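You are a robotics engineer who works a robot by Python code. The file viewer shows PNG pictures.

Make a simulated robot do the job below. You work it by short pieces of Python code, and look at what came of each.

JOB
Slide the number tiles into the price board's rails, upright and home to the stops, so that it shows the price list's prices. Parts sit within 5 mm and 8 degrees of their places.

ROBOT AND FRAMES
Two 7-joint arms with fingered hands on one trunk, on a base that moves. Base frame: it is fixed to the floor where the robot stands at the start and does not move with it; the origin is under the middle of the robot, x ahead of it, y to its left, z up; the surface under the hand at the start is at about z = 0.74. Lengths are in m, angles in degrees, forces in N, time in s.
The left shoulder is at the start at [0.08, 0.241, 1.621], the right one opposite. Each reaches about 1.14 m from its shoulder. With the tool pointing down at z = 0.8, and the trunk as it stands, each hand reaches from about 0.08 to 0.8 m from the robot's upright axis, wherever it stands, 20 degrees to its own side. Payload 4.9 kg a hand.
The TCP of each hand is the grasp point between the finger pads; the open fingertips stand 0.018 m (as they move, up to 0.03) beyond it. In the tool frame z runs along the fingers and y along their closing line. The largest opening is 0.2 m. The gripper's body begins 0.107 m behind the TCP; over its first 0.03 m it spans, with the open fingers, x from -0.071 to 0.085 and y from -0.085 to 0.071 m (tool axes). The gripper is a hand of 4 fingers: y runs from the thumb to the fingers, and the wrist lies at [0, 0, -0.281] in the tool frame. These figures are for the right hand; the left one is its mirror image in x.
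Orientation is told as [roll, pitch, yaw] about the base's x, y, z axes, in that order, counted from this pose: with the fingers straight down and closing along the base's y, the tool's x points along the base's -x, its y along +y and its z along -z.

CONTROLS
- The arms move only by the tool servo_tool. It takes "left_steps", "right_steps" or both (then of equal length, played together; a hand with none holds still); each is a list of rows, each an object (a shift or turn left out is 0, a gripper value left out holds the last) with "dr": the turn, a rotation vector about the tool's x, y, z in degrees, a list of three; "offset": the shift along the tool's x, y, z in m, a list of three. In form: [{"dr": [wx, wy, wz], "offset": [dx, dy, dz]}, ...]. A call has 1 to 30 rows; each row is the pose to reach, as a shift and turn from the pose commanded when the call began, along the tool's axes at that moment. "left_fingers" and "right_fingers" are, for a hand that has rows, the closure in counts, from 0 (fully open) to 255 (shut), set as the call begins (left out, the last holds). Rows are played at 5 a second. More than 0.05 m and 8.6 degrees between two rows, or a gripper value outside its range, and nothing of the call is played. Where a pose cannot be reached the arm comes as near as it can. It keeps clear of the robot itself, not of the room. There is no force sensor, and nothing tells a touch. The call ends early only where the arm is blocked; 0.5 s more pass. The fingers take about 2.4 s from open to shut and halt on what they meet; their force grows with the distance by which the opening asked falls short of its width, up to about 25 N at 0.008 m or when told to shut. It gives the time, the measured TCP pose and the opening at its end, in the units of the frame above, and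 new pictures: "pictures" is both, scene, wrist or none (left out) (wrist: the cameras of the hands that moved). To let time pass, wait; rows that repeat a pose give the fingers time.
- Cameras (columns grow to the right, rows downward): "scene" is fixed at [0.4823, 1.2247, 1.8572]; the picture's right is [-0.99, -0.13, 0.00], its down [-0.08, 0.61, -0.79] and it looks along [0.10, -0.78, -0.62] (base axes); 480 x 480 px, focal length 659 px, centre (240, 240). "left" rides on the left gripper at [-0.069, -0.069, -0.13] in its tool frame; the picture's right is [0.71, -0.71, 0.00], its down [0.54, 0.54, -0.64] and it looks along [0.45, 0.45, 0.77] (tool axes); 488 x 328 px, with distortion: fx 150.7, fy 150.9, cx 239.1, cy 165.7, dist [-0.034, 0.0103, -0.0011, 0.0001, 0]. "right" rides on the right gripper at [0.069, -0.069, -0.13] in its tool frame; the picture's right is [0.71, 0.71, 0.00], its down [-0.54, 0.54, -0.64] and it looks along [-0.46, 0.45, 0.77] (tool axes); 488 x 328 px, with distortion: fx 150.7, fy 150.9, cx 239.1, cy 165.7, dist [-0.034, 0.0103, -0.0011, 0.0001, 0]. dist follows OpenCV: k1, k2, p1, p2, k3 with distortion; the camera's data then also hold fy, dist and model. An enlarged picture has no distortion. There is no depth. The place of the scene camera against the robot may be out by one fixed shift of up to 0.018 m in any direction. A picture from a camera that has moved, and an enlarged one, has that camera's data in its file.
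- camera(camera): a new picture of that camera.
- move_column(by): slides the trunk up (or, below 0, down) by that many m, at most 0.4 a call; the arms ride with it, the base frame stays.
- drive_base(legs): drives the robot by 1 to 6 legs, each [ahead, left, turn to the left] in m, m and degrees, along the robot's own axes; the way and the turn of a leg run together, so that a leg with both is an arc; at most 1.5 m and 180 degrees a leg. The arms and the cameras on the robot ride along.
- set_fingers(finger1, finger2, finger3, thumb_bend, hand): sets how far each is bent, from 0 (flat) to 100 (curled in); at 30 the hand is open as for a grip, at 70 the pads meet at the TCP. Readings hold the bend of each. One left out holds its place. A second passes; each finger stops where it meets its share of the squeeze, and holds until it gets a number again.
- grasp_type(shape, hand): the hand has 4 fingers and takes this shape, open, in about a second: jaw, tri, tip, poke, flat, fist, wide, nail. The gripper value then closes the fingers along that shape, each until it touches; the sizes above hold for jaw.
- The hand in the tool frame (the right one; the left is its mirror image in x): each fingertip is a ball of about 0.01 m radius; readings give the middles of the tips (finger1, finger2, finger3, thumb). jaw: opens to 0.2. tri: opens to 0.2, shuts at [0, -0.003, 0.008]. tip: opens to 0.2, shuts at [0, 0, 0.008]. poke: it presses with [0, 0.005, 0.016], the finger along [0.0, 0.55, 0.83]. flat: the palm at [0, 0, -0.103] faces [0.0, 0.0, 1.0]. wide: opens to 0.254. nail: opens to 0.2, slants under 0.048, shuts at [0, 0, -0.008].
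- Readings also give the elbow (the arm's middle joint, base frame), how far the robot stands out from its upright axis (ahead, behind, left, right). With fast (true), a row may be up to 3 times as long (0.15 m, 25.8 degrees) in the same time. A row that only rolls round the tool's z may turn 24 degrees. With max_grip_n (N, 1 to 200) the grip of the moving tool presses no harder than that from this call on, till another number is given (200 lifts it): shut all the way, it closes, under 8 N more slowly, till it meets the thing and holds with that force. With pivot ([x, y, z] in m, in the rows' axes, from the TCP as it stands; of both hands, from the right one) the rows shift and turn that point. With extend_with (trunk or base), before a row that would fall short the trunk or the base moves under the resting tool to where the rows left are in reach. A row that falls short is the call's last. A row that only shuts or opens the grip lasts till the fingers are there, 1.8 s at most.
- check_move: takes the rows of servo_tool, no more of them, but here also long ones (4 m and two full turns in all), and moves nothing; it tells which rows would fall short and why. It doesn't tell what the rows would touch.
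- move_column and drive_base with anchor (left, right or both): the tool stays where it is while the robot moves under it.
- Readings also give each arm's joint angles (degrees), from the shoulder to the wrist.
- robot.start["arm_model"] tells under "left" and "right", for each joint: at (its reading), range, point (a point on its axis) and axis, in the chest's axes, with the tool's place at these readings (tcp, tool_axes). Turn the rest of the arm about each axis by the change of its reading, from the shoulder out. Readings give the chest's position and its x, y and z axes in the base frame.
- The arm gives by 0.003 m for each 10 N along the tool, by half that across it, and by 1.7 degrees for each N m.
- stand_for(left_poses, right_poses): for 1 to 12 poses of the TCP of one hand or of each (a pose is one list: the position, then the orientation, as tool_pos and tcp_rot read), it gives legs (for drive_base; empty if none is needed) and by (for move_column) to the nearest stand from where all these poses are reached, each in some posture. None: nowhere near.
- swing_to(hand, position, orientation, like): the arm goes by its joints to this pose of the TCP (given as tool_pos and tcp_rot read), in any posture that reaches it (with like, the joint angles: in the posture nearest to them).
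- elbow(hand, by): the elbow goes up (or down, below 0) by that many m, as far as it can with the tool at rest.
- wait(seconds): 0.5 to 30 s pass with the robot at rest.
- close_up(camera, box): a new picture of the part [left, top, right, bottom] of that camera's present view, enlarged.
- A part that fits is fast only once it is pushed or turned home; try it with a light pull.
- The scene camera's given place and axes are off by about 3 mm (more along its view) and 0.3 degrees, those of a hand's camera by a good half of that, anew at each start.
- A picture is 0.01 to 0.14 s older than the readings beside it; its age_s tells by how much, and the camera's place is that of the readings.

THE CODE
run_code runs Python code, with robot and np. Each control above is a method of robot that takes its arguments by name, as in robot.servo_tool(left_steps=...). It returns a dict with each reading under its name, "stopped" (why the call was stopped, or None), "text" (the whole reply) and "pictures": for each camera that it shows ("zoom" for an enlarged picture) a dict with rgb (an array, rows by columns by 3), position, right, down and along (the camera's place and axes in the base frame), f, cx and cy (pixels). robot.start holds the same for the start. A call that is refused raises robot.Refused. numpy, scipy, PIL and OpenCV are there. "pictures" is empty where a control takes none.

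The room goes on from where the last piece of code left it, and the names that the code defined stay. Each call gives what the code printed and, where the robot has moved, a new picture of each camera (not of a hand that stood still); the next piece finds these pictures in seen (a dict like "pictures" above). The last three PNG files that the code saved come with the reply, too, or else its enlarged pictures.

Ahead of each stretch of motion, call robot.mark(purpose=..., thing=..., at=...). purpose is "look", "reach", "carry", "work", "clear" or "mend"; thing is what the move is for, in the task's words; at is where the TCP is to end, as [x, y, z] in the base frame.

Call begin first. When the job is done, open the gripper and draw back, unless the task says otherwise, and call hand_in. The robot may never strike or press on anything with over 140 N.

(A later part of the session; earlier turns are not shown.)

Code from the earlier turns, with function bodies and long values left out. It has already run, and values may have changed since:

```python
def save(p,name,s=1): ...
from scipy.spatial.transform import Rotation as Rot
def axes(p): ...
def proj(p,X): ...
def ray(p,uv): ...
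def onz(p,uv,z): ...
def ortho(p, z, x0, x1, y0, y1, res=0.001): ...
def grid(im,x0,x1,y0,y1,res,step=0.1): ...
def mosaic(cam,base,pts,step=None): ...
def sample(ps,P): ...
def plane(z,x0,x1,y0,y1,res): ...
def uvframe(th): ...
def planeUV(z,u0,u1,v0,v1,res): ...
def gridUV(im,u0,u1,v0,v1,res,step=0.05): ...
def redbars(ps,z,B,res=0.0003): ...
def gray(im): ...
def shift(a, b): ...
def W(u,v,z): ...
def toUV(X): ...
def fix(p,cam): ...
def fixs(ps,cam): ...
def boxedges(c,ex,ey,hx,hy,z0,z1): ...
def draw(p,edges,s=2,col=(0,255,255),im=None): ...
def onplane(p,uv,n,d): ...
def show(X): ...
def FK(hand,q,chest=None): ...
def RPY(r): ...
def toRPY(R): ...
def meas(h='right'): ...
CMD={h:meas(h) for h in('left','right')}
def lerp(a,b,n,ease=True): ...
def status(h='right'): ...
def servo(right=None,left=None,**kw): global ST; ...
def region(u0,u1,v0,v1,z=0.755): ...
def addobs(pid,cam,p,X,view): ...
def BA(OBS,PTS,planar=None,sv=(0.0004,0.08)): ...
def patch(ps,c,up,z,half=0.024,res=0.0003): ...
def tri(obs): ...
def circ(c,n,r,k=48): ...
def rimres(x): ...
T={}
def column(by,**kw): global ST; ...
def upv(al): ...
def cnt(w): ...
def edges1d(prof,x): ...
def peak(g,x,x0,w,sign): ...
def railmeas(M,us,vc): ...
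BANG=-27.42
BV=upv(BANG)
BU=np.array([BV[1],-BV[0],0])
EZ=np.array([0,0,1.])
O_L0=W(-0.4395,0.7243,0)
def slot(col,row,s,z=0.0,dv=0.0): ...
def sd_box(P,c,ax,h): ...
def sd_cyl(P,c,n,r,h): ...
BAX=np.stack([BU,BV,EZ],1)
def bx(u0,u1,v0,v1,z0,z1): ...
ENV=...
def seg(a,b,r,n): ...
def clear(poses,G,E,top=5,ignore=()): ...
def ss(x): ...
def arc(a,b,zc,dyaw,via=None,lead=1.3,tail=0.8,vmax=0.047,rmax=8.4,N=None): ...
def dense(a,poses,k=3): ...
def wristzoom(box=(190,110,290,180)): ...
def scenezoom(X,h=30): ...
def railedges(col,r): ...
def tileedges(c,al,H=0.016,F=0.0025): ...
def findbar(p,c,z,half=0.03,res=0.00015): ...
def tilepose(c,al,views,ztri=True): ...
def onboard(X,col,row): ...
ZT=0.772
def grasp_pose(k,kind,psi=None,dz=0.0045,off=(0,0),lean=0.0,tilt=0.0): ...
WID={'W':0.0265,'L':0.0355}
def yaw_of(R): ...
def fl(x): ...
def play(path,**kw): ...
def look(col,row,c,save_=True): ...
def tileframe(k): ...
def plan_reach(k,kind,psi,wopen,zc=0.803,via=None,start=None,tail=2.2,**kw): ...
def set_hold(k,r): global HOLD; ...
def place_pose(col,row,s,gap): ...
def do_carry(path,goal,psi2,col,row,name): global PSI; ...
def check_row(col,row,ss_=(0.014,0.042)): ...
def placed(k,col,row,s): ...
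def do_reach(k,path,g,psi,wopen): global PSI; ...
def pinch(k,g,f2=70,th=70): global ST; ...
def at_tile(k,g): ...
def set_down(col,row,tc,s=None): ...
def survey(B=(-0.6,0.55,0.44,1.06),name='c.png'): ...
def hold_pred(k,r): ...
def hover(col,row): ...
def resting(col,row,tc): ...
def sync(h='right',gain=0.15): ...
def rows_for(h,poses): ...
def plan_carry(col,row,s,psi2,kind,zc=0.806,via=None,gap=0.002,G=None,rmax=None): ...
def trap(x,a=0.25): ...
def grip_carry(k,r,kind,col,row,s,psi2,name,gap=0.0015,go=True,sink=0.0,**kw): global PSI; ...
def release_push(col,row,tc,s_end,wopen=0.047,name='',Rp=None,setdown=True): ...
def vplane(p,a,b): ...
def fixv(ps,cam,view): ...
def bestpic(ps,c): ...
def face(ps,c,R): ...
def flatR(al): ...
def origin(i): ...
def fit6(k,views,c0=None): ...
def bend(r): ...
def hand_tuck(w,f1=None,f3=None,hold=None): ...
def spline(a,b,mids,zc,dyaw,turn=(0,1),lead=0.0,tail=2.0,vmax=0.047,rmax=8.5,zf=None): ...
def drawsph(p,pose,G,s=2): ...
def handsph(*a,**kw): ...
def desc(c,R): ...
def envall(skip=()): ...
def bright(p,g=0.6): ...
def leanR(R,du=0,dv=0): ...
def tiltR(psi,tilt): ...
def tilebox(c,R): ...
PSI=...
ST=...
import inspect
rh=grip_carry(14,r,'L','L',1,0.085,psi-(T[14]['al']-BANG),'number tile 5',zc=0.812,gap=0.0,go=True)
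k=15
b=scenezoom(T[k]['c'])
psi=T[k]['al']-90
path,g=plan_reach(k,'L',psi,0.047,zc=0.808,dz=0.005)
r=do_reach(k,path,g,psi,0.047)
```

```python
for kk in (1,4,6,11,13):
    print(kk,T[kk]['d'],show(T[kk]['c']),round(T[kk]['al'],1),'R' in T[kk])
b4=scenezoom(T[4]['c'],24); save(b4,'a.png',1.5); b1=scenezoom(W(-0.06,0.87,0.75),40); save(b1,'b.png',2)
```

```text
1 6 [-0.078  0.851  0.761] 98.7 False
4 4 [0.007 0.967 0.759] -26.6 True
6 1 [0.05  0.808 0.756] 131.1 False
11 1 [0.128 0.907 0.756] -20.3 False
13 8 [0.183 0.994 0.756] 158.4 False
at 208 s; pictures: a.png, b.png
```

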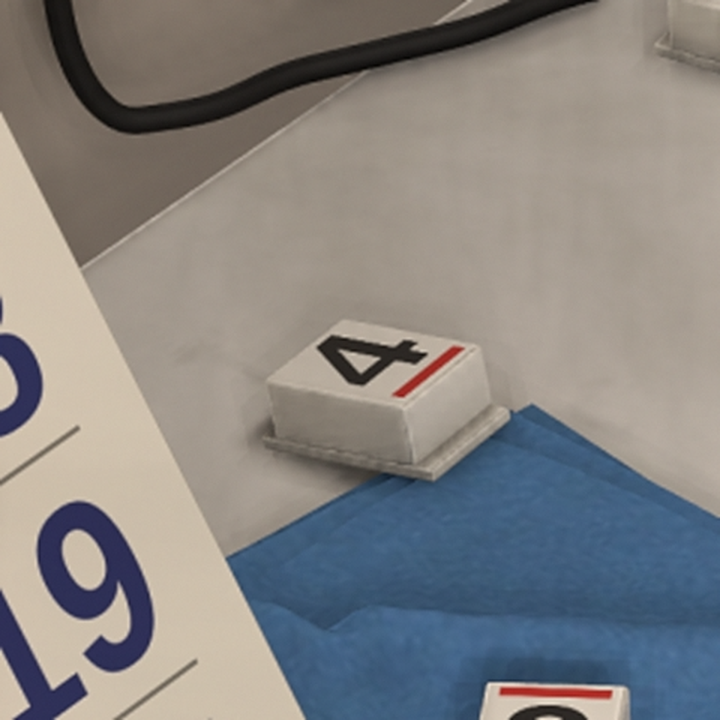

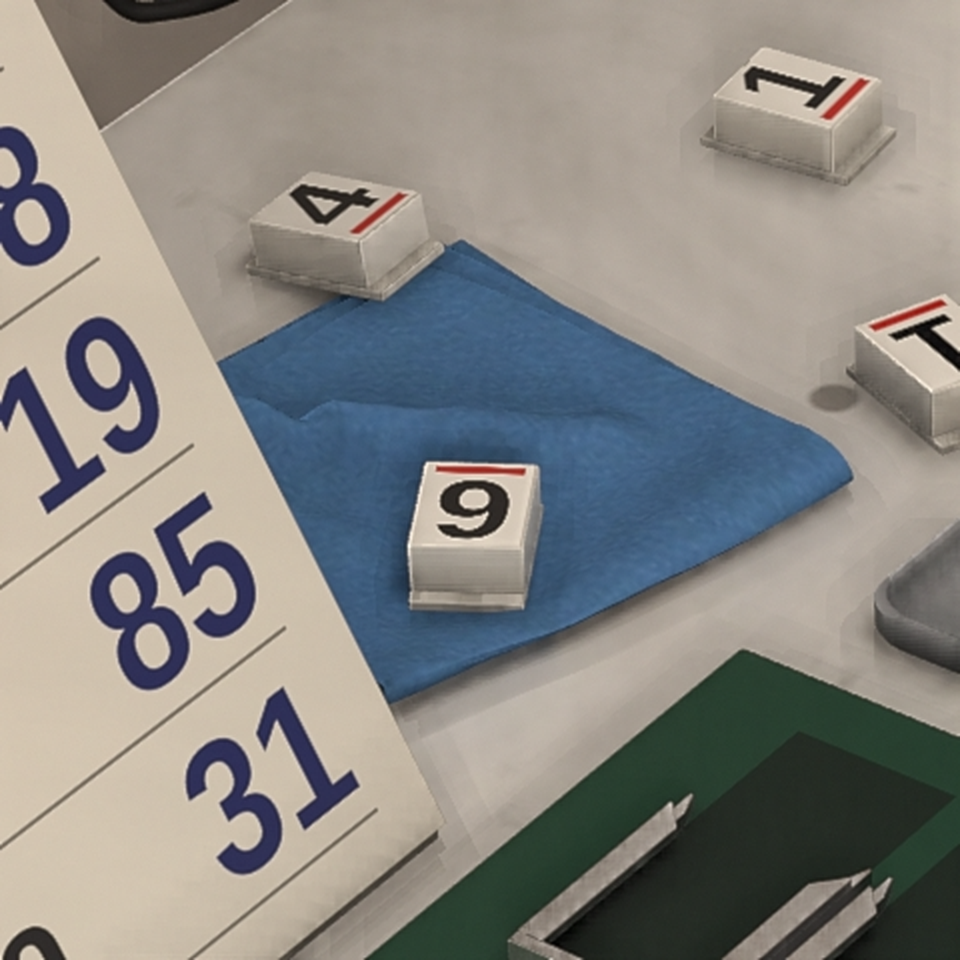

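```python
B4=b4; B1=b1
for kk in (1,4,6,11,13):
    bb=scenezoom(T[kk]['c'],24); q=tilepose(T[kk]['c'],T[kk]['al'],[bb],False); print(kk,show(q[0]),round(q[1],1))
    if kk==1: T[1].update(c=q[0],al=q[1])
rh=grip_carry(k,r,'L','L',2,0.086,psi-(T[k]['al']-BANG),'number tile 6',zc=0.812,gap=0.0,go=True)
```

```text
tile [([0.7, 6.6, 0.0], np.float64(-4.8), np.float64(21.9))] 
1 [-0.078  0.858  0.761] 93.9
  tile [([6.5, 4.5, -0.0], np.float64(1.8), np.float64(22.0))] 
4 [0.014 0.971 0.759] -24.8
  tile [([-0.2, 0.2, 0.0], np.float64(-0.1), np.float64(22.1))] 
6 [0.05  0.809 0.756] 131.0
  tile [([0.0, -0.0, 0.0], np.float64(-0.0), np.float64(22.1))] 
11 [0.128 0.907 0.756] -20.3
  tile [([-0.0, 0.0, 0.0], np.float64(-0.0), np.float64(22.1))] 
13 [0.183 0.994 0.756] 158.4
rows 18 turn -92 [('held/board', 2.8, 50), ('f2tip/board', 4.3, 50), ('thtip/board', 4.3, 50), ('f1/board', 5.8, 50), ('f3/board', 5.8, 50), ('held/wallL2-1', 9.5, 50), ('held/wallL21', 9.8, 50), ('f1/stopL2', 13.4, 50)]
every row is in reach
t=213.4 right uvz [-0.3538  0.6118  0.7793] rot [0.2, -0.1, -117.5] err mm [1.  1.1 1.8] deg [-0.18 -0.13 -0.03] w 0.034 q [10.9, 46.2, -67.1, 71.6, 41.6, -92.6, 77.7] chest z 1.3715 stopped None
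   [[0.12, 0.0007, 0.0051], [0.0007, 0.025, 0.0079], [-0.1157, -0.0008, 0.0059], [-0.0002, -0.0264, 0.0068]] [23.0, 64.0, 26.0, 63.0]
  tile [([0.1, -3.0, 3.0], np.float64(-0.0), np.float64(21.9)), ([0.5, -3.7, 3.0], np.float64(0.1), np.float64(21.9))] z 0.7768 res [np.float64(1.3), np.float64(1.4)]
  tile [([1.7, -1.7, 0.0], np.float64(-0.0), np.float64(21.9)), ([3.2, -1.7, 0.0], np.float64(0.1), np.float64(21.9))] 
  on board s,dv,z [87.0, -1.2, 773.8] angle 0.0
at 213 s; pictures: scene, right, a.png, b.png
```

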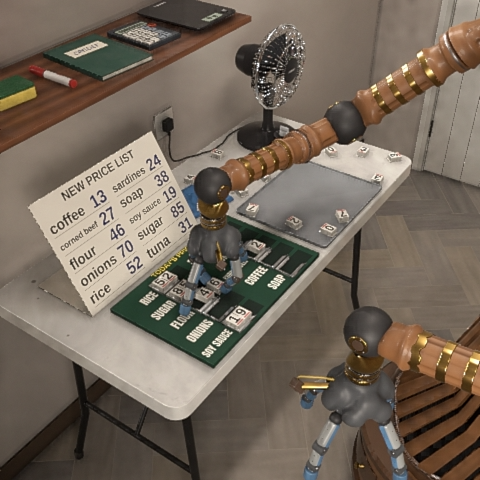

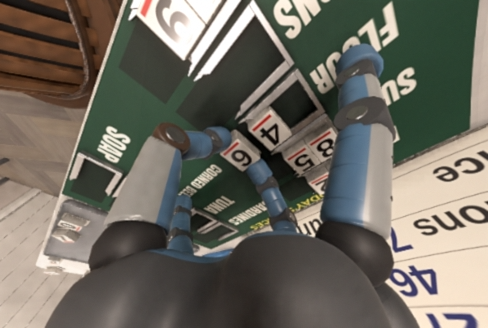

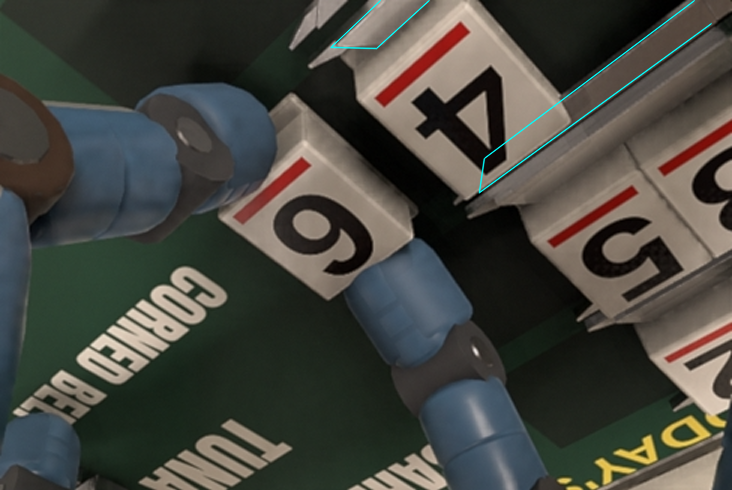

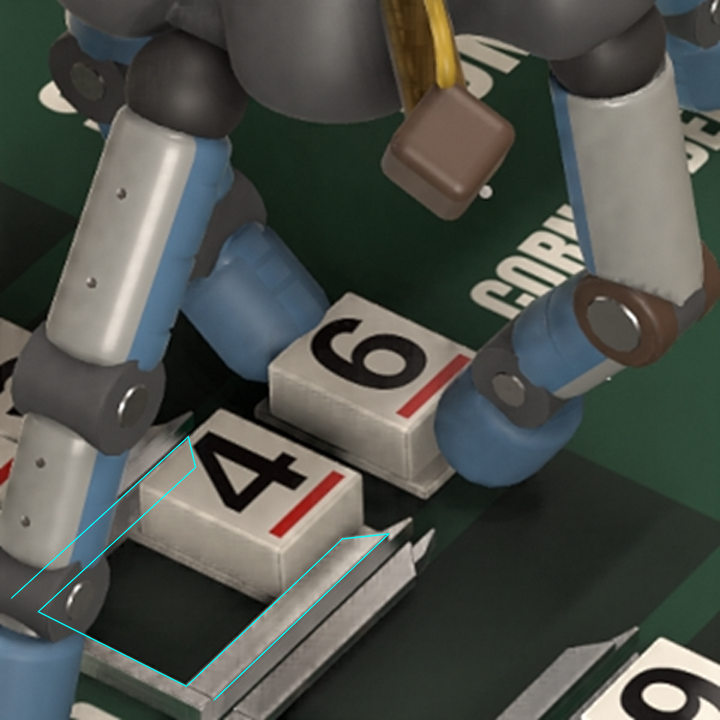

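```python
tc=slot('L',2,0.086,0.7752,-0.002)
release_push('L',2,tc,0.0402,name='number tile 6')
o=check_row('L',2)
```

```text
t=214.0 right uvz [-0.3499  0.6133  0.7773] rot [0.2, 0.0, -117.4] err mm [-1.2 -2.2  3. ] deg [-0.09 -0.18  0.07] w 0.0341 q [10.9, 46.1, -67.1, 71.2, 41.5, -92.2, 77.3] chest z 1.3715 stopped None
t=216.1 right uvz [-0.3223  0.6129  0.778 ] rot [0.2, 0.0, -117.4] err mm [ 0.4 -2.5  1.2] deg [-0.09 -0.18  0.07] w 0.0477 q [15.8, 44.3, -69.2, 76.4, 40.7, -94.0, 77.2] chest z 1.3717 stopped None
t=219.6 right uvz [-0.3681  0.6123  0.7982] rot [0.1, 0.1, -117.4] err mm [ 0.3 -0.7 -2.6] deg [ 0.04 -0.13  0.07] w 0.0098 q [8.8, 48.4, -66.5, 70.5, 43.2, -93.1, 78.6] chest z 1.3719 stopped None
   [[0.1462, 0.0001, -0.0139], [0.0001, 0.0142, 0.0082], [-0.1424, 0.0001, -0.0111], [0.0005, -0.0145, 0.0076]] [0.0, 68.0, 0.0, 68.0]
  tile [([0.4, 0.2, 0.0], np.float64(-0.1), np.float64(22.0))] 
  s,dv [14.4  0.2] angle -0.1
  tile [([0.3, -0.2, 0.0], np.float64(-0.0), np.float64(22.1))] 
  s,dv [42.3 -0.2] angle -0.0
at 220 s; pictures: scene, right, a.png, b.png
```

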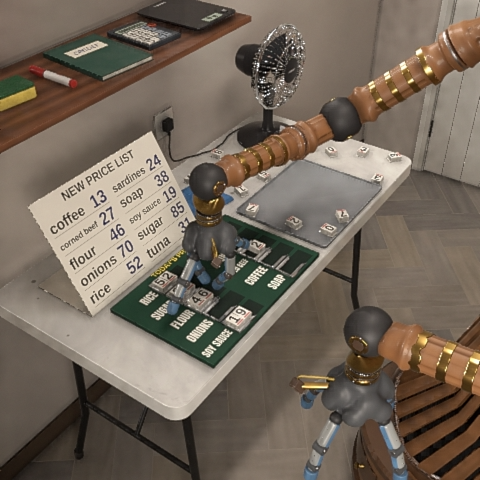

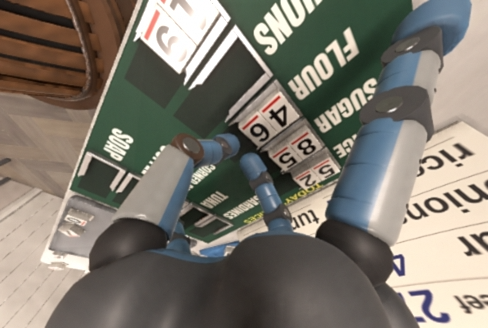

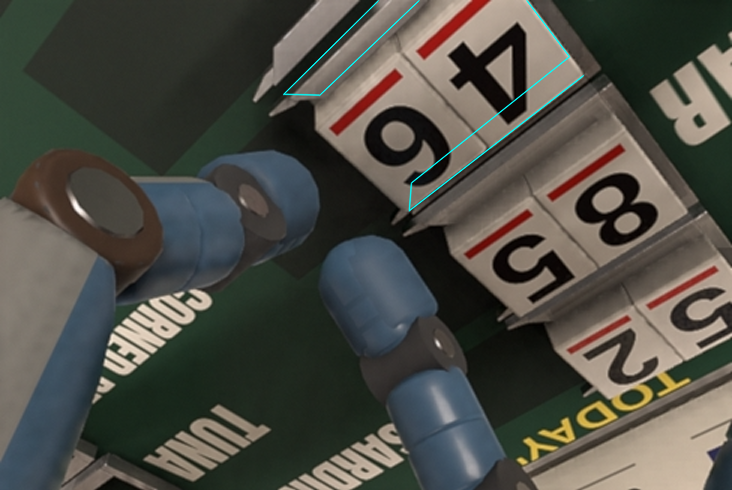

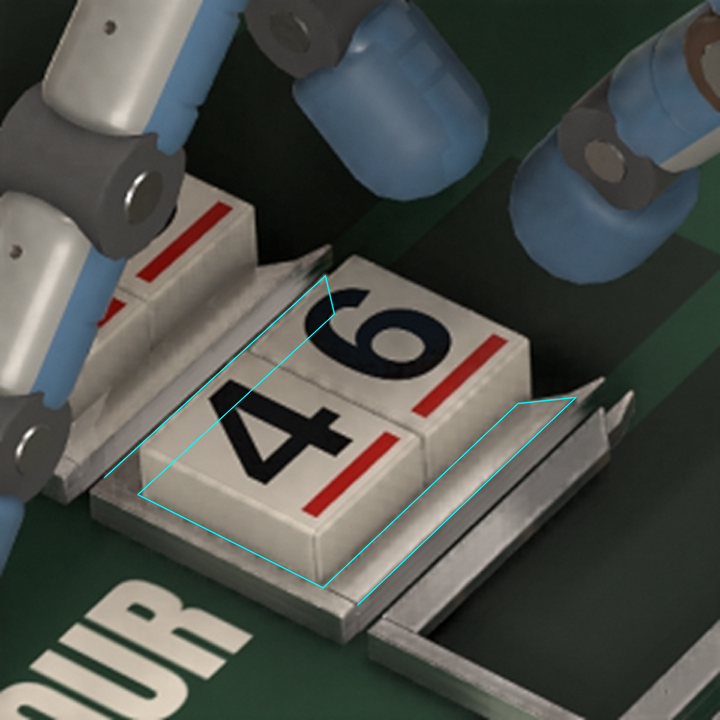

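```python
kk=[j for j,t in T.items() if t['d']=='4' and t.get('placed')]; print(kk)
placed(kk[0],'L',2,0.014); placed(15,'L',2,0.042)
k=2
b=scenezoom(T[k]['c']); r=tilepose(T[k]['c'],T[k]['al'],[b],False); save(b,'b.png')
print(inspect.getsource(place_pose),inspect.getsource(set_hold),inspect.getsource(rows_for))
for psi in (T[k]['al']-180,T[k]['al']):
    path,g=plan_reach(k,'W',psi,0.040,zc=0.808,dz=0.005)
    print(' sunk',clear([g],handsph(WID['W'],(0.116,0.006)),envall([k]),6))
    p2=psi-(T[k]['al']-BANG); pl=(slot('L',3,0.083,ZT+0.005),RPY([0,0,p2])); pe=(slot('L',3,0.043,ZT+0.005),RPY([0,0,p2]))
    print(' place',clear([pl],handsph(WID['W'],(0.116,0.006)),envall([k]),6))
    print(' push',clear(dense(pl,[pe]),handsph(0.033),envall([k]),6))
    mid=[(CMD['right'][0]*(1-x)+g[0]*x+EZ*0.02,RPY([0,0,PSI+(psi-PSI)*x])) for x in (0.33,0.66)]
    print(robot.check_move(right_steps=rows_for('right',mid+[g,pl,pe]))['text'])
```

```text
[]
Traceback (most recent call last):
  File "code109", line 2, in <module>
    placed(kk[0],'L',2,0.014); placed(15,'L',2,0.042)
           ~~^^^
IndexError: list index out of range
at 220 s; pictures: none, as the robot has not moved
```

```python
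for j,t in T.items(): print(j,t['d'],show(t['c']),round(t['al'],1),t.get('placed'))
```

```text
0 8 [-0.426  0.668  0.772] -27.4 True
1 6 [-0.078  0.858  0.761] 93.9 None
2 7 [-0.019  0.723  0.76 ] 79.4 None
3 2 [-0.005  0.592  0.76 ] 143.4 None
4 4 [0.007 0.967 0.759] -26.6 None
5 0 [0.019 0.496 0.76 ] 148.7 None
6 1 [0.05  0.808 0.756] 131.1 None
7 9 [-0.399  0.5    0.772] -27.4 True
8 5 [-0.426  0.724  0.772] -27.4 True
9 2 [-0.168  0.61   0.772] -27.4 True
10 7 [0.101 0.495 0.76 ] 107.9 None
11 1 [0.128 0.907 0.756] -20.3 None
12 5 [0.156 0.798 0.756] -37.3 None
13 8 [0.183 0.994 0.756] 158.4 None
14 5 [-0.398  0.668  0.772] -27.4 True
15 6 [0.219 0.578 0.76 ] 64.3 None
16 4 [-0.394  0.612  0.772] -27.4 True
17 1 [-0.427  0.5    0.772] -27.4 True
18 3 [0.336 0.496 0.757] 68.9 None
19 2 [-0.398  0.724  0.772] -27.4 True
20 0 [0.403 0.693 0.756] -58.6 None
21 9 [0.392 0.763 0.756] 133.5 None
22 3 [0.462 0.606 0.756] -115.2 None
23 3 [0.487 0.507 0.756] 21.0 None
at 220 s; pictures: none, as the robot has not moved
```

```python
placed(16,'L',2,0.014); placed(15,'L',2,0.042)
k=2
b=scenezoom(T[k]['c']); r=tilepose(T[k]['c'],T[k]['al'],[b],False); save(b,'b.png')
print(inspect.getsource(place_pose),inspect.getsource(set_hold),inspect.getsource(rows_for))
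for psi in (T[k]['al']-180,T[k]['al']):
    path,g=plan_reach(k,'W',psi,0.040,zc=0.808,dz=0.005)
    print(' sunk',clear([g],handsph(WID['W'],(0.116,0.006)),envall([k]),6))
    p2=psi-(T[k]['al']-BANG); pl=(slot('L',3,0.083,ZT+0.005),RPY([0,0,p2])); pe=(slot('L',3,0.043,ZT+0.005),RPY([0,0,p2]))
    print(' place',clear([pl],handsph(WID['W'],(0.116,0.006)),envall([k]),6))
    print(' push',clear(dense(pl,[pe]),handsph(0.033),envall([k]),6))
    mid=[(CMD['right'][0]*(1-x)+g[0]*x+EZ*0.02,RPY([0,0,PSI+(psi-PSI)*x])) for x in (0.33,0.66)]
    print(robot.check_move(right_steps=rows_for('right',mid+[g,pl,pe]))['text'])
print(ST["right joints allow a turn about the tool's z of"])
```

```text
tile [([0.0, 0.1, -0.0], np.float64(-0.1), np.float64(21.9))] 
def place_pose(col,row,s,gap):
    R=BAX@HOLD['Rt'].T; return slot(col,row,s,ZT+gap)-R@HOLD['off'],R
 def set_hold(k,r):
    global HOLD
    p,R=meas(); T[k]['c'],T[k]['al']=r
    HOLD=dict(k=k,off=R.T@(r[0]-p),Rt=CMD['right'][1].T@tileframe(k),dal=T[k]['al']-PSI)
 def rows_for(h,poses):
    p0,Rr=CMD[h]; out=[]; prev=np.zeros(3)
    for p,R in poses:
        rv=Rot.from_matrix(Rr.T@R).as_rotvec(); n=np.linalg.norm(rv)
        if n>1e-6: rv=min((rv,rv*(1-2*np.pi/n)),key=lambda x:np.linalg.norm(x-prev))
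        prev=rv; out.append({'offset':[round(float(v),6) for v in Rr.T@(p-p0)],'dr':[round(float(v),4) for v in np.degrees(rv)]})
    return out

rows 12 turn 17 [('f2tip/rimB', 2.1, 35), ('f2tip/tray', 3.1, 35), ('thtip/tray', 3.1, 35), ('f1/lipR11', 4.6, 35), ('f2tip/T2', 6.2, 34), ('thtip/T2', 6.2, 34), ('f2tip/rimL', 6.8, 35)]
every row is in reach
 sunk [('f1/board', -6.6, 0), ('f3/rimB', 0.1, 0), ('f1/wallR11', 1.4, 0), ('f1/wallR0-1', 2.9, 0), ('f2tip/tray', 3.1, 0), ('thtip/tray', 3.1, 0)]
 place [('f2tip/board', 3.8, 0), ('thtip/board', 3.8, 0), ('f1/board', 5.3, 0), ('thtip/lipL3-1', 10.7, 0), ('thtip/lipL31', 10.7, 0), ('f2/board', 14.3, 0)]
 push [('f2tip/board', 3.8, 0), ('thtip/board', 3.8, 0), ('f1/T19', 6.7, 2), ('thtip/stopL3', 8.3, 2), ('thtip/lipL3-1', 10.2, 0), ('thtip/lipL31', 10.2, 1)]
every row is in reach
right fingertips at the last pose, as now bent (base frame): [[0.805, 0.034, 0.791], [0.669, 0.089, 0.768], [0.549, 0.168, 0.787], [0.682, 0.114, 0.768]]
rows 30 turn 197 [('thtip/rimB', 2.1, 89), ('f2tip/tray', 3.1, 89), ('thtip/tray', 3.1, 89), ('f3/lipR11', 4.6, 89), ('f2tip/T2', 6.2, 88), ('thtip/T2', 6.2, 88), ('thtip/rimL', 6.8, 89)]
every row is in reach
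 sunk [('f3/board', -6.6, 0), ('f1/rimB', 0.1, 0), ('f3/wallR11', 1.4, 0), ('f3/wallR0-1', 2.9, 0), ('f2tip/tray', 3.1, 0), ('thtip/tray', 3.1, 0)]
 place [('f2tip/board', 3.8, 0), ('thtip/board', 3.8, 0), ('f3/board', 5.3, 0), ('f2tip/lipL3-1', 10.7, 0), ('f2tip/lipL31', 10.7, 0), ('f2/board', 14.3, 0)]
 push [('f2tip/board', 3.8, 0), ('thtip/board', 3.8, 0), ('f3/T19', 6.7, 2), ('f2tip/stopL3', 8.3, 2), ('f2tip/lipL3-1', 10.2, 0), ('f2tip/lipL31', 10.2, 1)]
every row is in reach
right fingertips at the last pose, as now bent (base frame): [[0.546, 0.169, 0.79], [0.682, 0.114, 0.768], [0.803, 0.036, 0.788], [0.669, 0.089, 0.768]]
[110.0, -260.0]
at 220 s; pictures: scene, b.png
```

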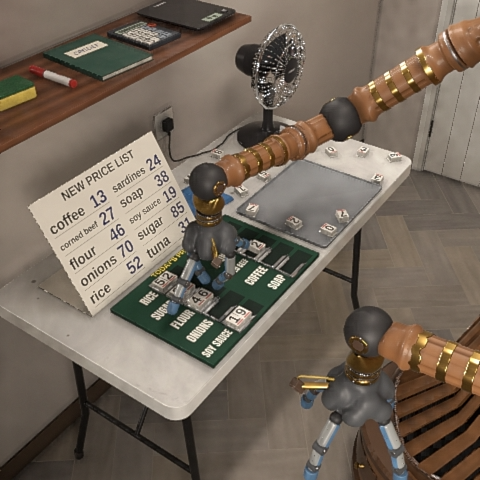

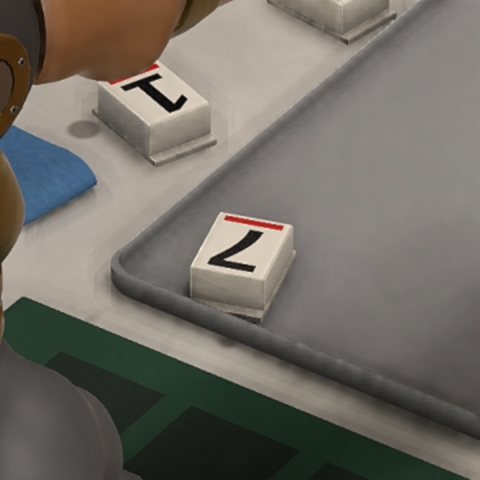

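```python
psi=T[k]['al']-180
path,g=plan_reach(k,'W',psi,0.039,zc=0.808,dz=0.0052)
r=do_reach(k,path,g,psi,0.039)
grip_carry(k,r,'W','L',3,0.083,psi-(T[k]['al']-BANG),'number tile 7',zc=0.812,gap=0.0,go=False)
```

```text
rows 12 turn 17 [('f2tip/rimB', 2.6, 35), ('f2tip/tray', 3.3, 35), ('thtip/tray', 3.3, 35), ('f1/lipR11', 4.8, 35), ('f2tip/T2', 5.7, 34), ('thtip/T2', 5.7, 34), ('f2tip/rimL', 7.0, 35)]
every row is in reach
t=222.4 right uvz [-0.0169  0.7218  0.7678] rot [-0.1, -0.1, -100.4] err mm [-2.1 -1.3  2.5] deg [-0.08  0.12  0.17] w 0.0404 q [59.1, 41.2, -83.1, 92.0, 41.1, -96.1, 37.4] chest z 1.3706 stopped None
  tile [([-0.9, -0.0, 0.0], np.float64(-0.1), np.float64(21.7))] 
  tile [([0.0, 0.1, -0.0], np.float64(-0.1), np.float64(21.9))] 
  tile in tool [2.6 2.1 7.7]
   [[0.1462, 0.0001, -0.0139], [0.0004, 0.0298, 0.0078], [-0.1424, 0.0001, -0.0111], [0.0, -0.0286, 0.0079]] [0.0, 62.0, 0.0, 62.0]
rows 18 turn -107 [('held/board', 3.7, 50), ('held/wallL3-1', 4.5, 50), ('f2tip/board', 5.2, 50), ('thtip/board', 5.2, 50), ('f1/board', 6.7, 50), ('held/wallL31', 7.0, 50), ('thtip/lipL3-1', 9.0, 50), ('held/wallL41', 9.1, 50)]
every row is in reach
at 222 s; pictures: scene, right, a.png, b.png
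```

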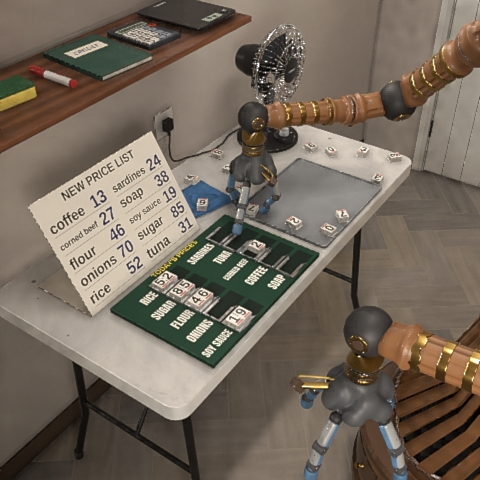

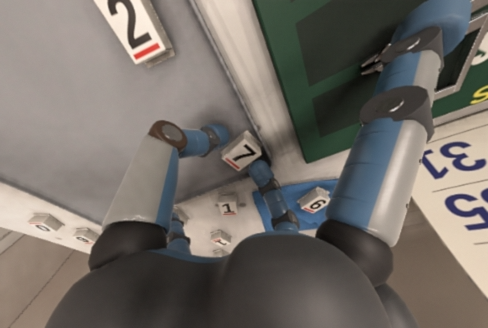

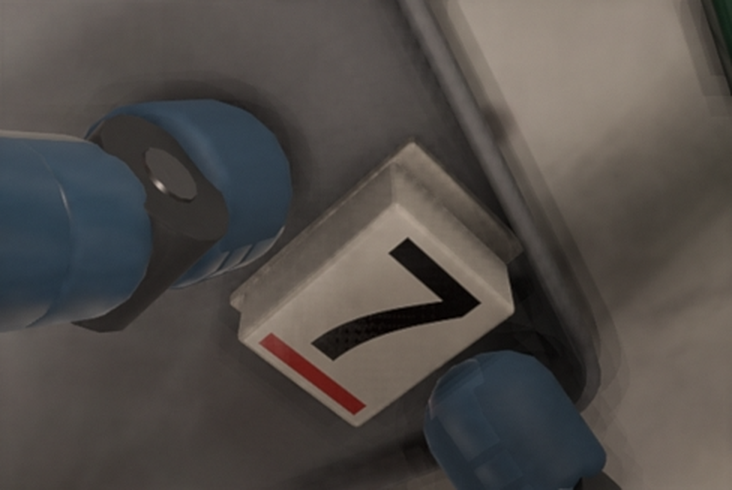

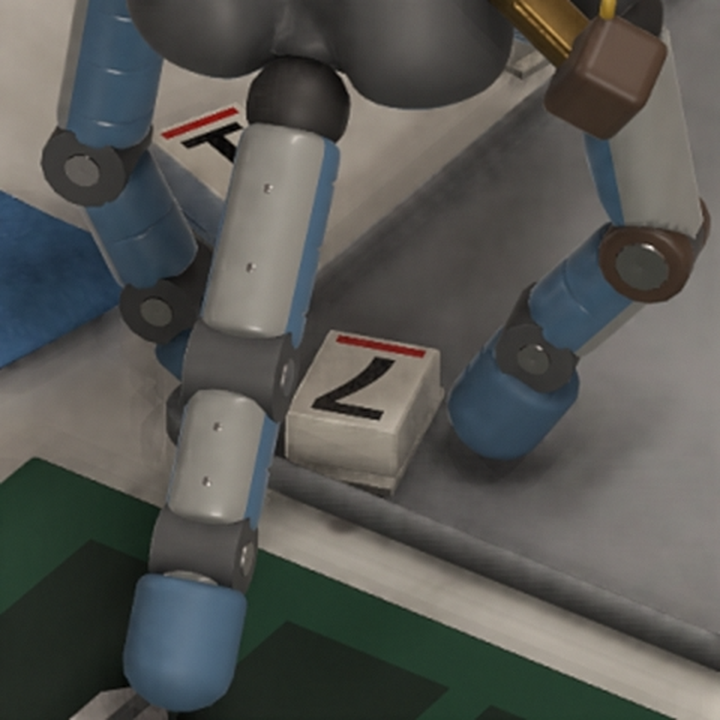

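```python
rh=grip_carry(k,r,'W','L',3,0.083,psi-(T[k]['al']-BANG),'number tile 7',zc=0.812,gap=0.0,sink=0.0012,go=True)
```

```text
rows 18 turn -107 [('held/board', 2.5, 50), ('held/wallL3-1', 4.0, 50), ('f2tip/board', 4.0, 50), ('thtip/board', 4.0, 50), ('f1/board', 5.5, 50), ('held/wallL31', 6.7, 50), ('thtip/lipL3-1', 8.4, 50), ('held/wallL41', 8.8, 50)]
every row is in reach
t=227.1 right uvz [-0.3564  0.5535  0.7777] rot [0.0, 0.0, 152.6] err mm [-0.4 -1.6  0.5] deg [-0.   -0.   -0.04] w 0.0286 q [3.7, 34.9, -51.2, 78.6, 26.9, -100.7, 164.7] chest z 1.3706 stopped None
   [[0.1159, 0.0, 0.0059], [0.0004, 0.0216, 0.0075], [-0.1169, -0.0002, 0.0052], [0.0005, -0.0213, 0.0066]] [26.0, 66.0, 25.0, 65.0]
  tile [([1.0, -2.2, 0.8], np.float64(-0.4), np.float64(22.4)), ([1.6, -2.3, 0.8], np.float64(0.4), np.float64(21.6))] z 0.7732 res [np.float64(1.0), np.float64(1.2)]
  tile [([1.4, -2.7, 0.0], np.float64(-0.4), np.float64(22.4)), ([2.3, -1.9, 0.0], np.float64(0.4), np.float64(21.6))] 
  on board s,dv,z [86.4, -1.8, 772.5] angle -0.0
at 227 s; pictures: scene, right, a.png, b.png
```

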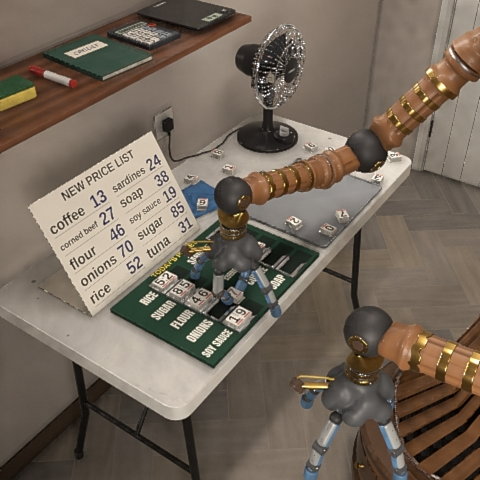

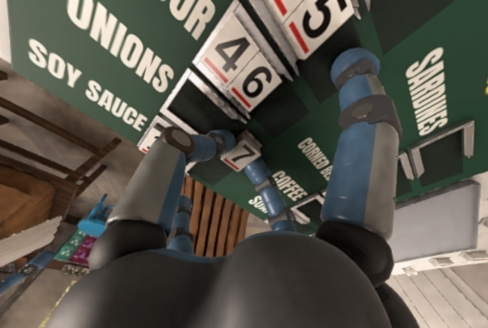

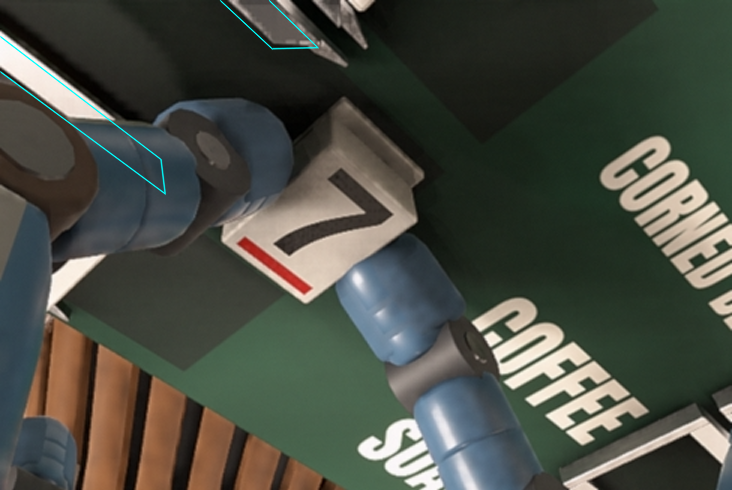

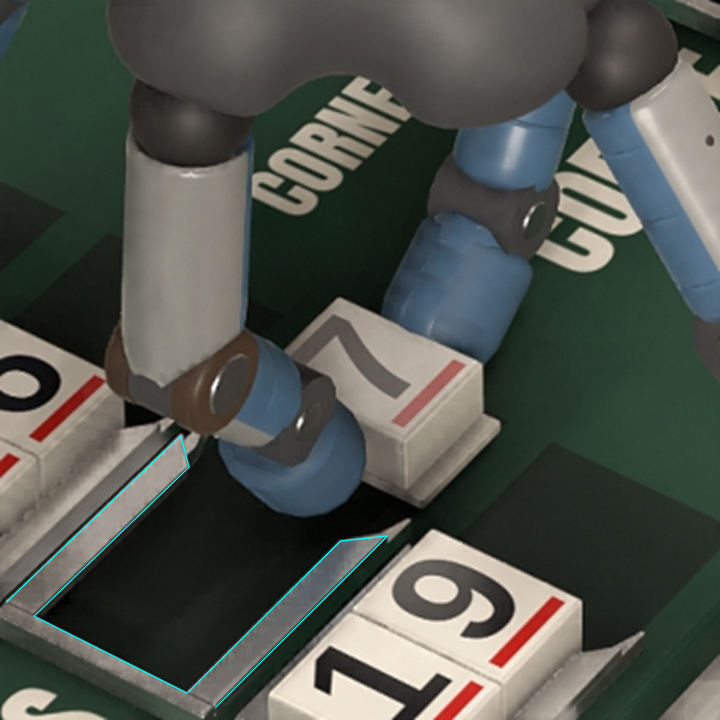

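```python
def w_push(col,row,tc,s_end,name,wopen=0.033):
    p,R=CMD['right']; d=onboard(tc,col,row); print('tcp on board',(onboard(p,col,row)*1000).round(1),(onboard(meas()[0],col,row)*1000).round(1))
    robot.mark(purpose='work',thing=f'slide {name} into its rail',at=fl(slot(col,row,s_end,ZT+0.005)))
    if d[2]-ZT>0.002 or abs(d[1])>0.0015:
        p=p-EZ*max(d[2]-ZT,0)-BV*d[1]-BU*0.003; servo(right=[(p,R)])
    s0=onboard(p,col,row)[0]
    a=(slot(col,row,s0-0.002,ZT+0.0052),R); e=(slot(col,row,s_end,ZT+0.0052),R)
    n=int(np.ceil((s0-0.002-s_end)/0.009))
    servo(right=[CMD['right'],a]+lerp(a,e,n)+[e,(e[0]+BU*0.002+EZ*0.008,R),(e[0]+BU*0.002+EZ*0.026,R)],right_fingers=cnt(wopen)); sync()
    print('  ',ST['right_fingertips'],ST['right_bend'])
w_push('L',3,slot('L',3,0.086,0.7728,-0.0018),0.0425,'number tile 7')
o=check_row('L',3,(0.045,))
```

```text
tcp on board [ 82.7  -2.6 777.2] [ 84.3  -2.2 777.7]
t=227.5 right uvz [-0.359   0.5564  0.7759] rot [0.0, 0.0, 152.6] err mm [ 0.3 -2.5 -0.5] deg [-0.   -0.   -0.04] w 0.0286 q [3.2, 35.3, -50.9, 77.7, 27.1, -100.2, 164.6] chest z 1.3706 stopped None
t=230.4 right uvz [-0.3962  0.5557  0.801 ] rot [-0.1, 0.0, 152.6] err mm [-0.3  0.1 -2.2] deg [ 0.09 -0.05 -0.04] w 0.0342 q [-1.4, 39.8, -49.4, 73.4, 29.5, -100.1, 166.5] chest z 1.371 stopped None
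   [[0.1357, -0.0007, -0.0051], [-0.0001, 0.0247, 0.0072], [-0.1342, -0.0001, -0.0043], [-0.0003, -0.026, 0.0076]] [12.0, 64.0, 12.0, 63.0]
  tile [([5.0, -0.5, 0.0], np.float64(-1.1), np.float64(21.7))] 
  s,dv [50.  -0.5] angle -1.1
at 230 s; pictures: scene, right, a.png, b.png
```

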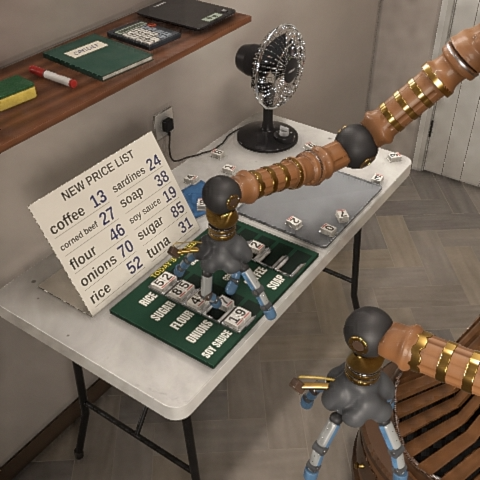

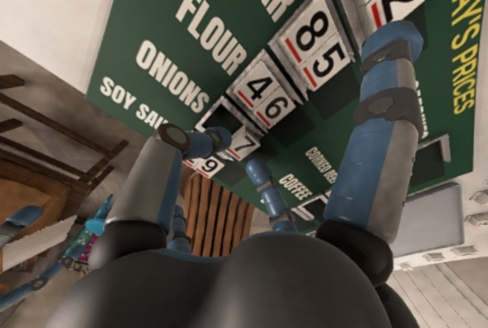

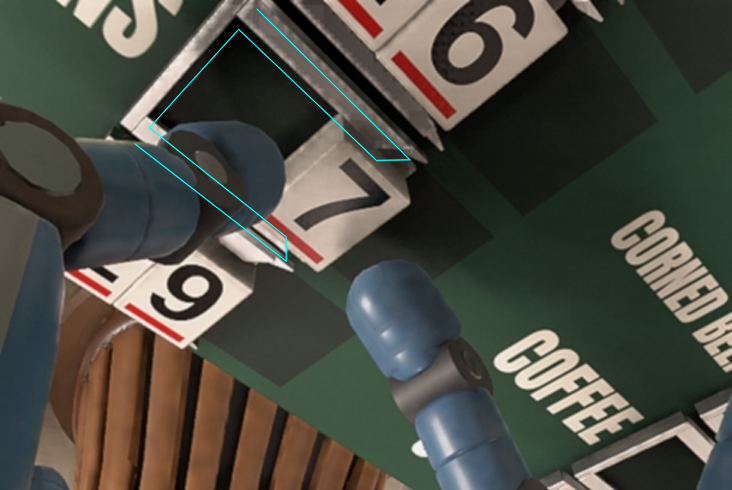

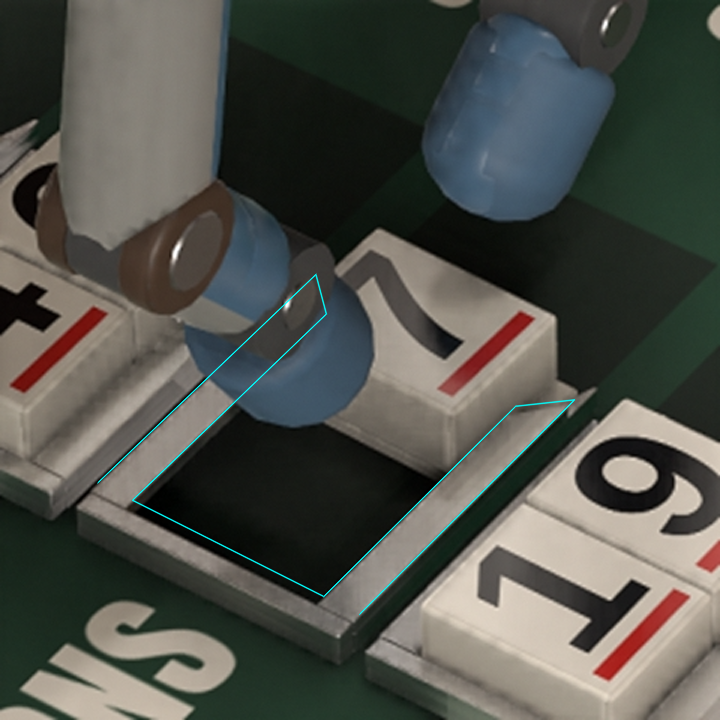

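```python
placed(2,'L',3,0.050)
for row in (0,2,4,1):
    print(row); o=check_row('L',row)
k=20
b=scenezoom(T[k]['c']); r=tilepose(T[k]['c'],T[k]['al'],[b],False); save(b,'c.png')
psi=T[k]['al']-90
path,g=plan_reach(k,'L',psi,0.047,zc=0.810,dz=0.0058)
print(clear([g],handsph(WID['L'],(0.116,0.006)),envall([k]),6))
```

```text
0
  tile [([-2.8, -0.4, 0.0], np.float64(0.2), np.float64(22.1))] 
  s,dv [11.2 -0.4] angle 0.2
  tile [([-2.3, -0.6, 0.0], np.float64(0.2), np.float64(22.2))] 
  s,dv [39.7 -0.6] angle 0.2
2
  tile [([-2.3, -0.3, 0.0], np.float64(0.3), np.float64(22.2))] 
  s,dv [11.7 -0.3] angle 0.3
  tile [([-2.3, 2.0, 0.0], np.float64(0.0), np.float64(22.0))] 
  s,dv [39.7  2. ] angle 0.0
4
  tile [([-1.6, -0.2, 0.0], np.float64(0.4), np.float64(22.1))] 
  s,dv [12.4 -0.2] angle 0.4
  tile [([-1.5, 0.1, 0.0], np.float64(0.0), np.float64(21.9))] 
  s,dv [40.5  0.1] angle 0.0
1
  tile [([-2.4, -0.7, 0.0], np.float64(0.1), np.float64(22.1))] 
  s,dv [11.6 -0.7] angle 0.1
  tile [([-2.5, -0.4, 0.0], np.float64(0.2), np.float64(22.1))] 
  s,dv [39.5 -0.4] angle 0.2
rows 23 turn 59 [('f2tip/table', 3.9, 68), ('thtip/table', 3.9, 68), ('f2tip/T20', 5.7, 68), ('thtip/T20', 5.7, 68), ('f2tip/F20', 6.4, 68), ('thtip/F20', 6.4, 68), ('f1/rimB', 11.9, 68)]
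every row is in reach
[('f1/rimR', -5.1, 0), ('f1/rimB', -0.3, 0), ('f1/tray', 1.4, 0), ('f2tip/table', 3.9, 0), ('thtip/table', 3.9, 0), ('f1/table', 5.4, 0)]
at 230 s; pictures: scene, a.png, b.png, c.png
```

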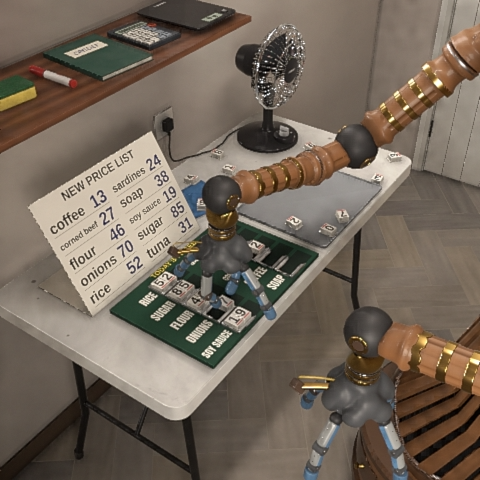

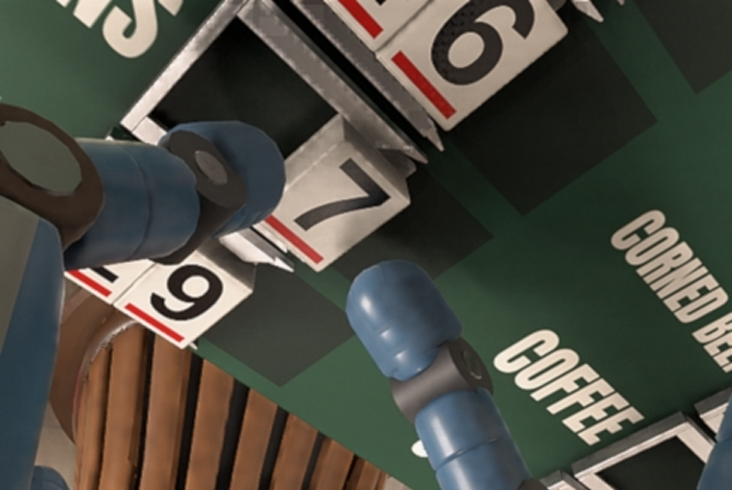

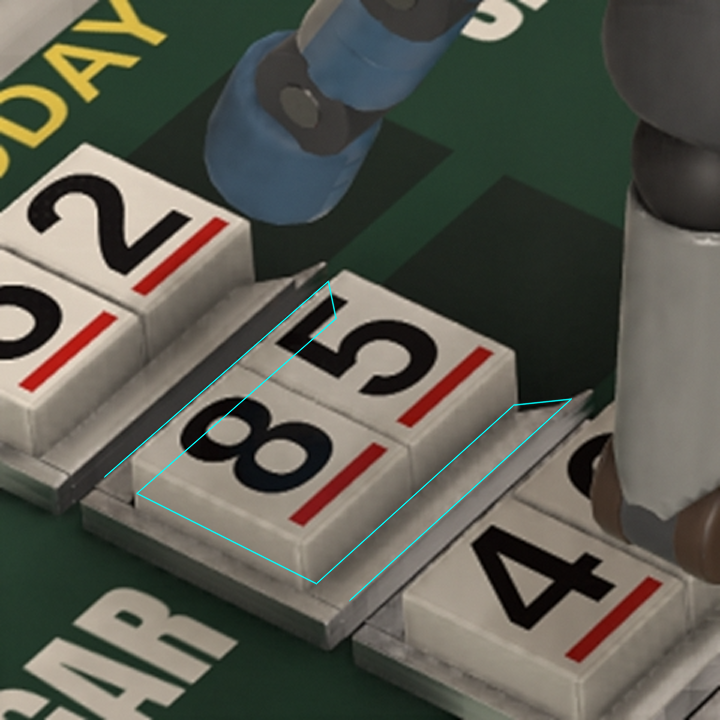

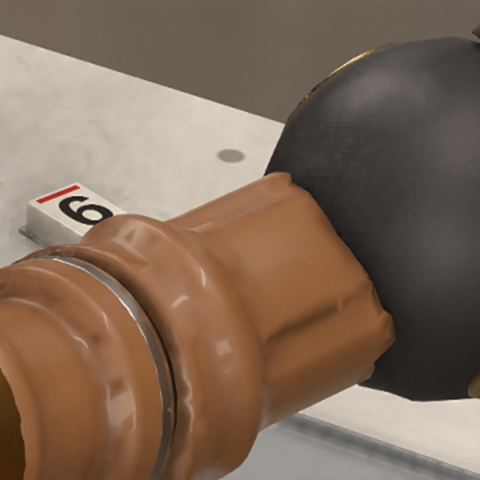

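```python
import re
for kk in (8,19,0,14,16,15,17,7,9):
    bb=scenezoom(T[kk]['c'],24); q=tilepose(T[kk]['c'],T[kk]['al'],[bb],False)
bb=scenezoom(slot('R',2,0.03,0.76),45); E=[e for row in range(5) for e in railedges('R',row)]; save(draw(bb,E,2),'a.png')
print({n:globals()[n] for n in ('BU','BV','BAX','BANG')})
```

```text
  tile [([-2.9, -0.4, 0.0], np.float64(0.2), np.float64(22.1))] 
  tile [([-2.3, -0.6, 0.0], np.float64(0.2), np.float64(22.2))] 
  tile [([-2.4, -0.7, 0.0], np.float64(0.1), np.float64(22.1))] 
  tile [([-2.5, -0.4, 0.0], np.float64(0.2), np.float64(22.1))] 
  tile [([-2.3, -0.3, 0.0], np.float64(0.2), np.float64(22.2))] 
  tile [([-1.6, -0.2, 0.0], np.float64(0.4), np.float64(22.1))] 
  tile [([-1.5, 0.1, 0.0], np.float64(0.1), np.float64(21.9))] 
  tile [([-1.8, 0.3, 0.0], np.float64(-0.7), np.float64(22.1))] 
{'BU': array([-0.46050966, -0.88765469,  0.        ]), 'BV': array([ 0.88765469, -0.46050966,  0.        ]), 'BAX': array([[-0.46050966,  0.88765469,  0.        ],
       [-0.88765469, -0.46050966,  0.        ],
       [ 0.        ,  0.        ,  1.        ]]), 'BANG': -27.42}
at 230 s; pictures: a.png
```

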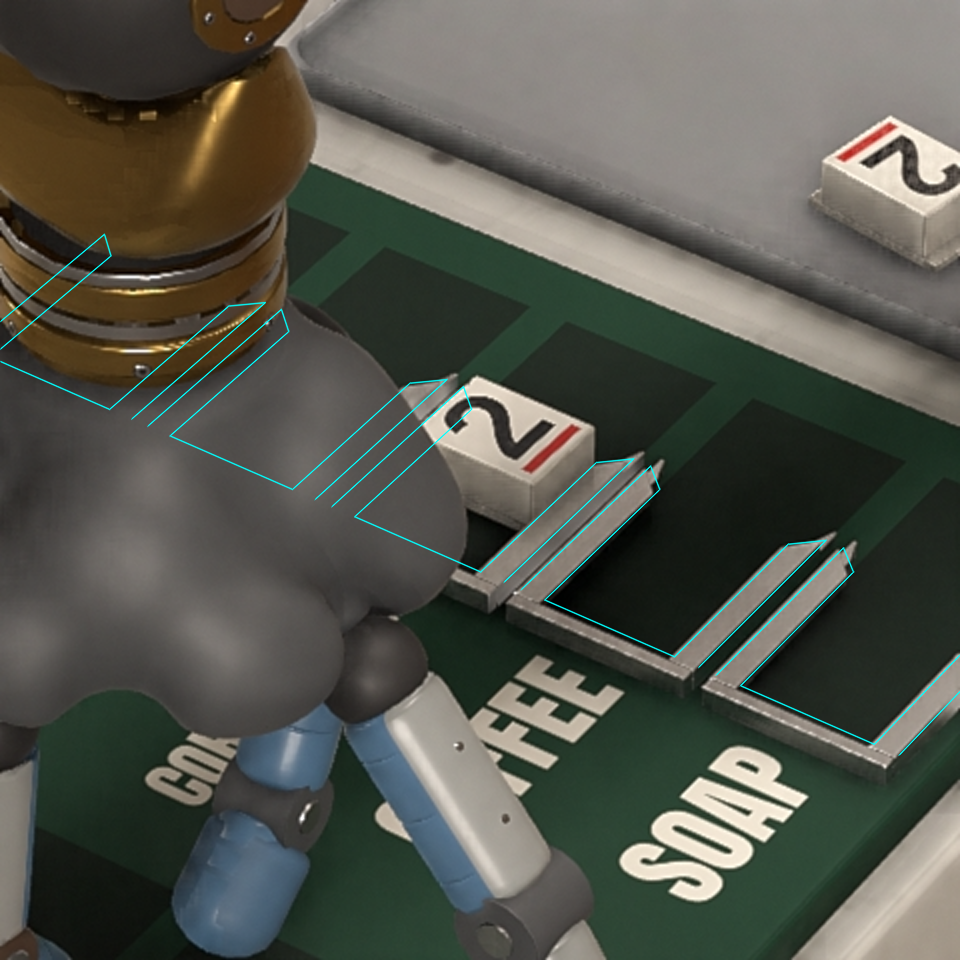

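```python
def move_board(du,dv,dang):
    global O_L0,BU,BV,BAX,BANG
    Rz=Rot.from_euler('z',dang,degrees=True).as_matrix(); O0=O_L0.copy(); O1=O0+BU*du+BV*dv
    f=lambda X:O1+Rz@(np.asarray(X)-O0)
    for n,e in list(ENV.items()):
        if n=='board' or re.match(r'(lip|wall|stop)[LR]\d',n): ENV[n]=('b',f(e[1]),Rz@e[2],e[3])
    for t in T.values():
        if t.get('placed'): t['c']=f(t['c']); t['al']+=dang
    O_L0=O1; BU=Rz@BU; BV=Rz@BV; BAX=Rz@BAX; BANG+=dang
move_board(-0.0028,-0.0004,0.22)
for row in (0,1,4): o=check_row('L',row)
o=check_row('L',3,(0.052,)); placed(2,'L',3,float(onboard(o[0][0],'L',3)[0]))
k=20; psi=T[k]['al']-90
for lean in (0,2,-2):
    g=grasp_pose(k,'L',psi,dz=0.0058,lean=lean); print(lean,clear([g],handsph(WID['L'],(0.116,0.006)),envall([k]),6))
```

```text
tile [([0.0, -0.1, 0.0], np.float64(-0.1), np.float64(22.1))] 
  s,dv [14.  -0.1] angle -0.1
  tile [([0.6, -0.4, 0.0], np.float64(0.1), np.float64(22.0))] 
  s,dv [42.6 -0.4] angle 0.1
  tile [([0.2, -0.3, 0.0], np.float64(0.0), np.float64(22.2))] 
  s,dv [14.2 -0.3] angle 0.0
  tile [([0.2, -0.2, 0.0], np.float64(0.0), np.float64(22.1))] 
  s,dv [42.2 -0.2] angle 0.0
  tile [([0.4, 0.2, 0.0], np.float64(0.1), np.float64(22.1))] 
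  s,dv [14.4  0.2] angle 0.1
  tile [([0.6, 0.3, 0.0], np.float64(-0.3), np.float64(22.1))] 
  s,dv [42.6  0.3] angle -0.3
  tile [([0.3, -0.3, 0.0], np.float64(-1.5), np.float64(21.8))] 
  s,dv [52.3 -0.3] angle -1.5
0 [('f1/rimR', -5.1, 0), ('f1/rimB', -0.3, 0), ('f1/tray', 1.4, 0), ('f2tip/table', 3.9, 0), ('thtip/table', 3.9, 0), ('f1/table', 5.4, 0)]
2 [('f1/rimR', -1.1, 0), ('f3/table', 1.3, 0), ('f1/rimB', 2.3, 0), ('f2tip/table', 3.9, 0), ('thtip/table', 3.9, 0), ('f1/tray', 5.4, 0)]
-2 [('f1/rimR', -9.2, 0), ('f1/tray', -2.7, 0), ('f1/rimB', -1.8, 0), ('f1/table', 1.3, 0), ('f2tip/table', 3.9, 0), ('thtip/table', 3.9, 0)]
at 230 s; pictures: a.png, b.png
```

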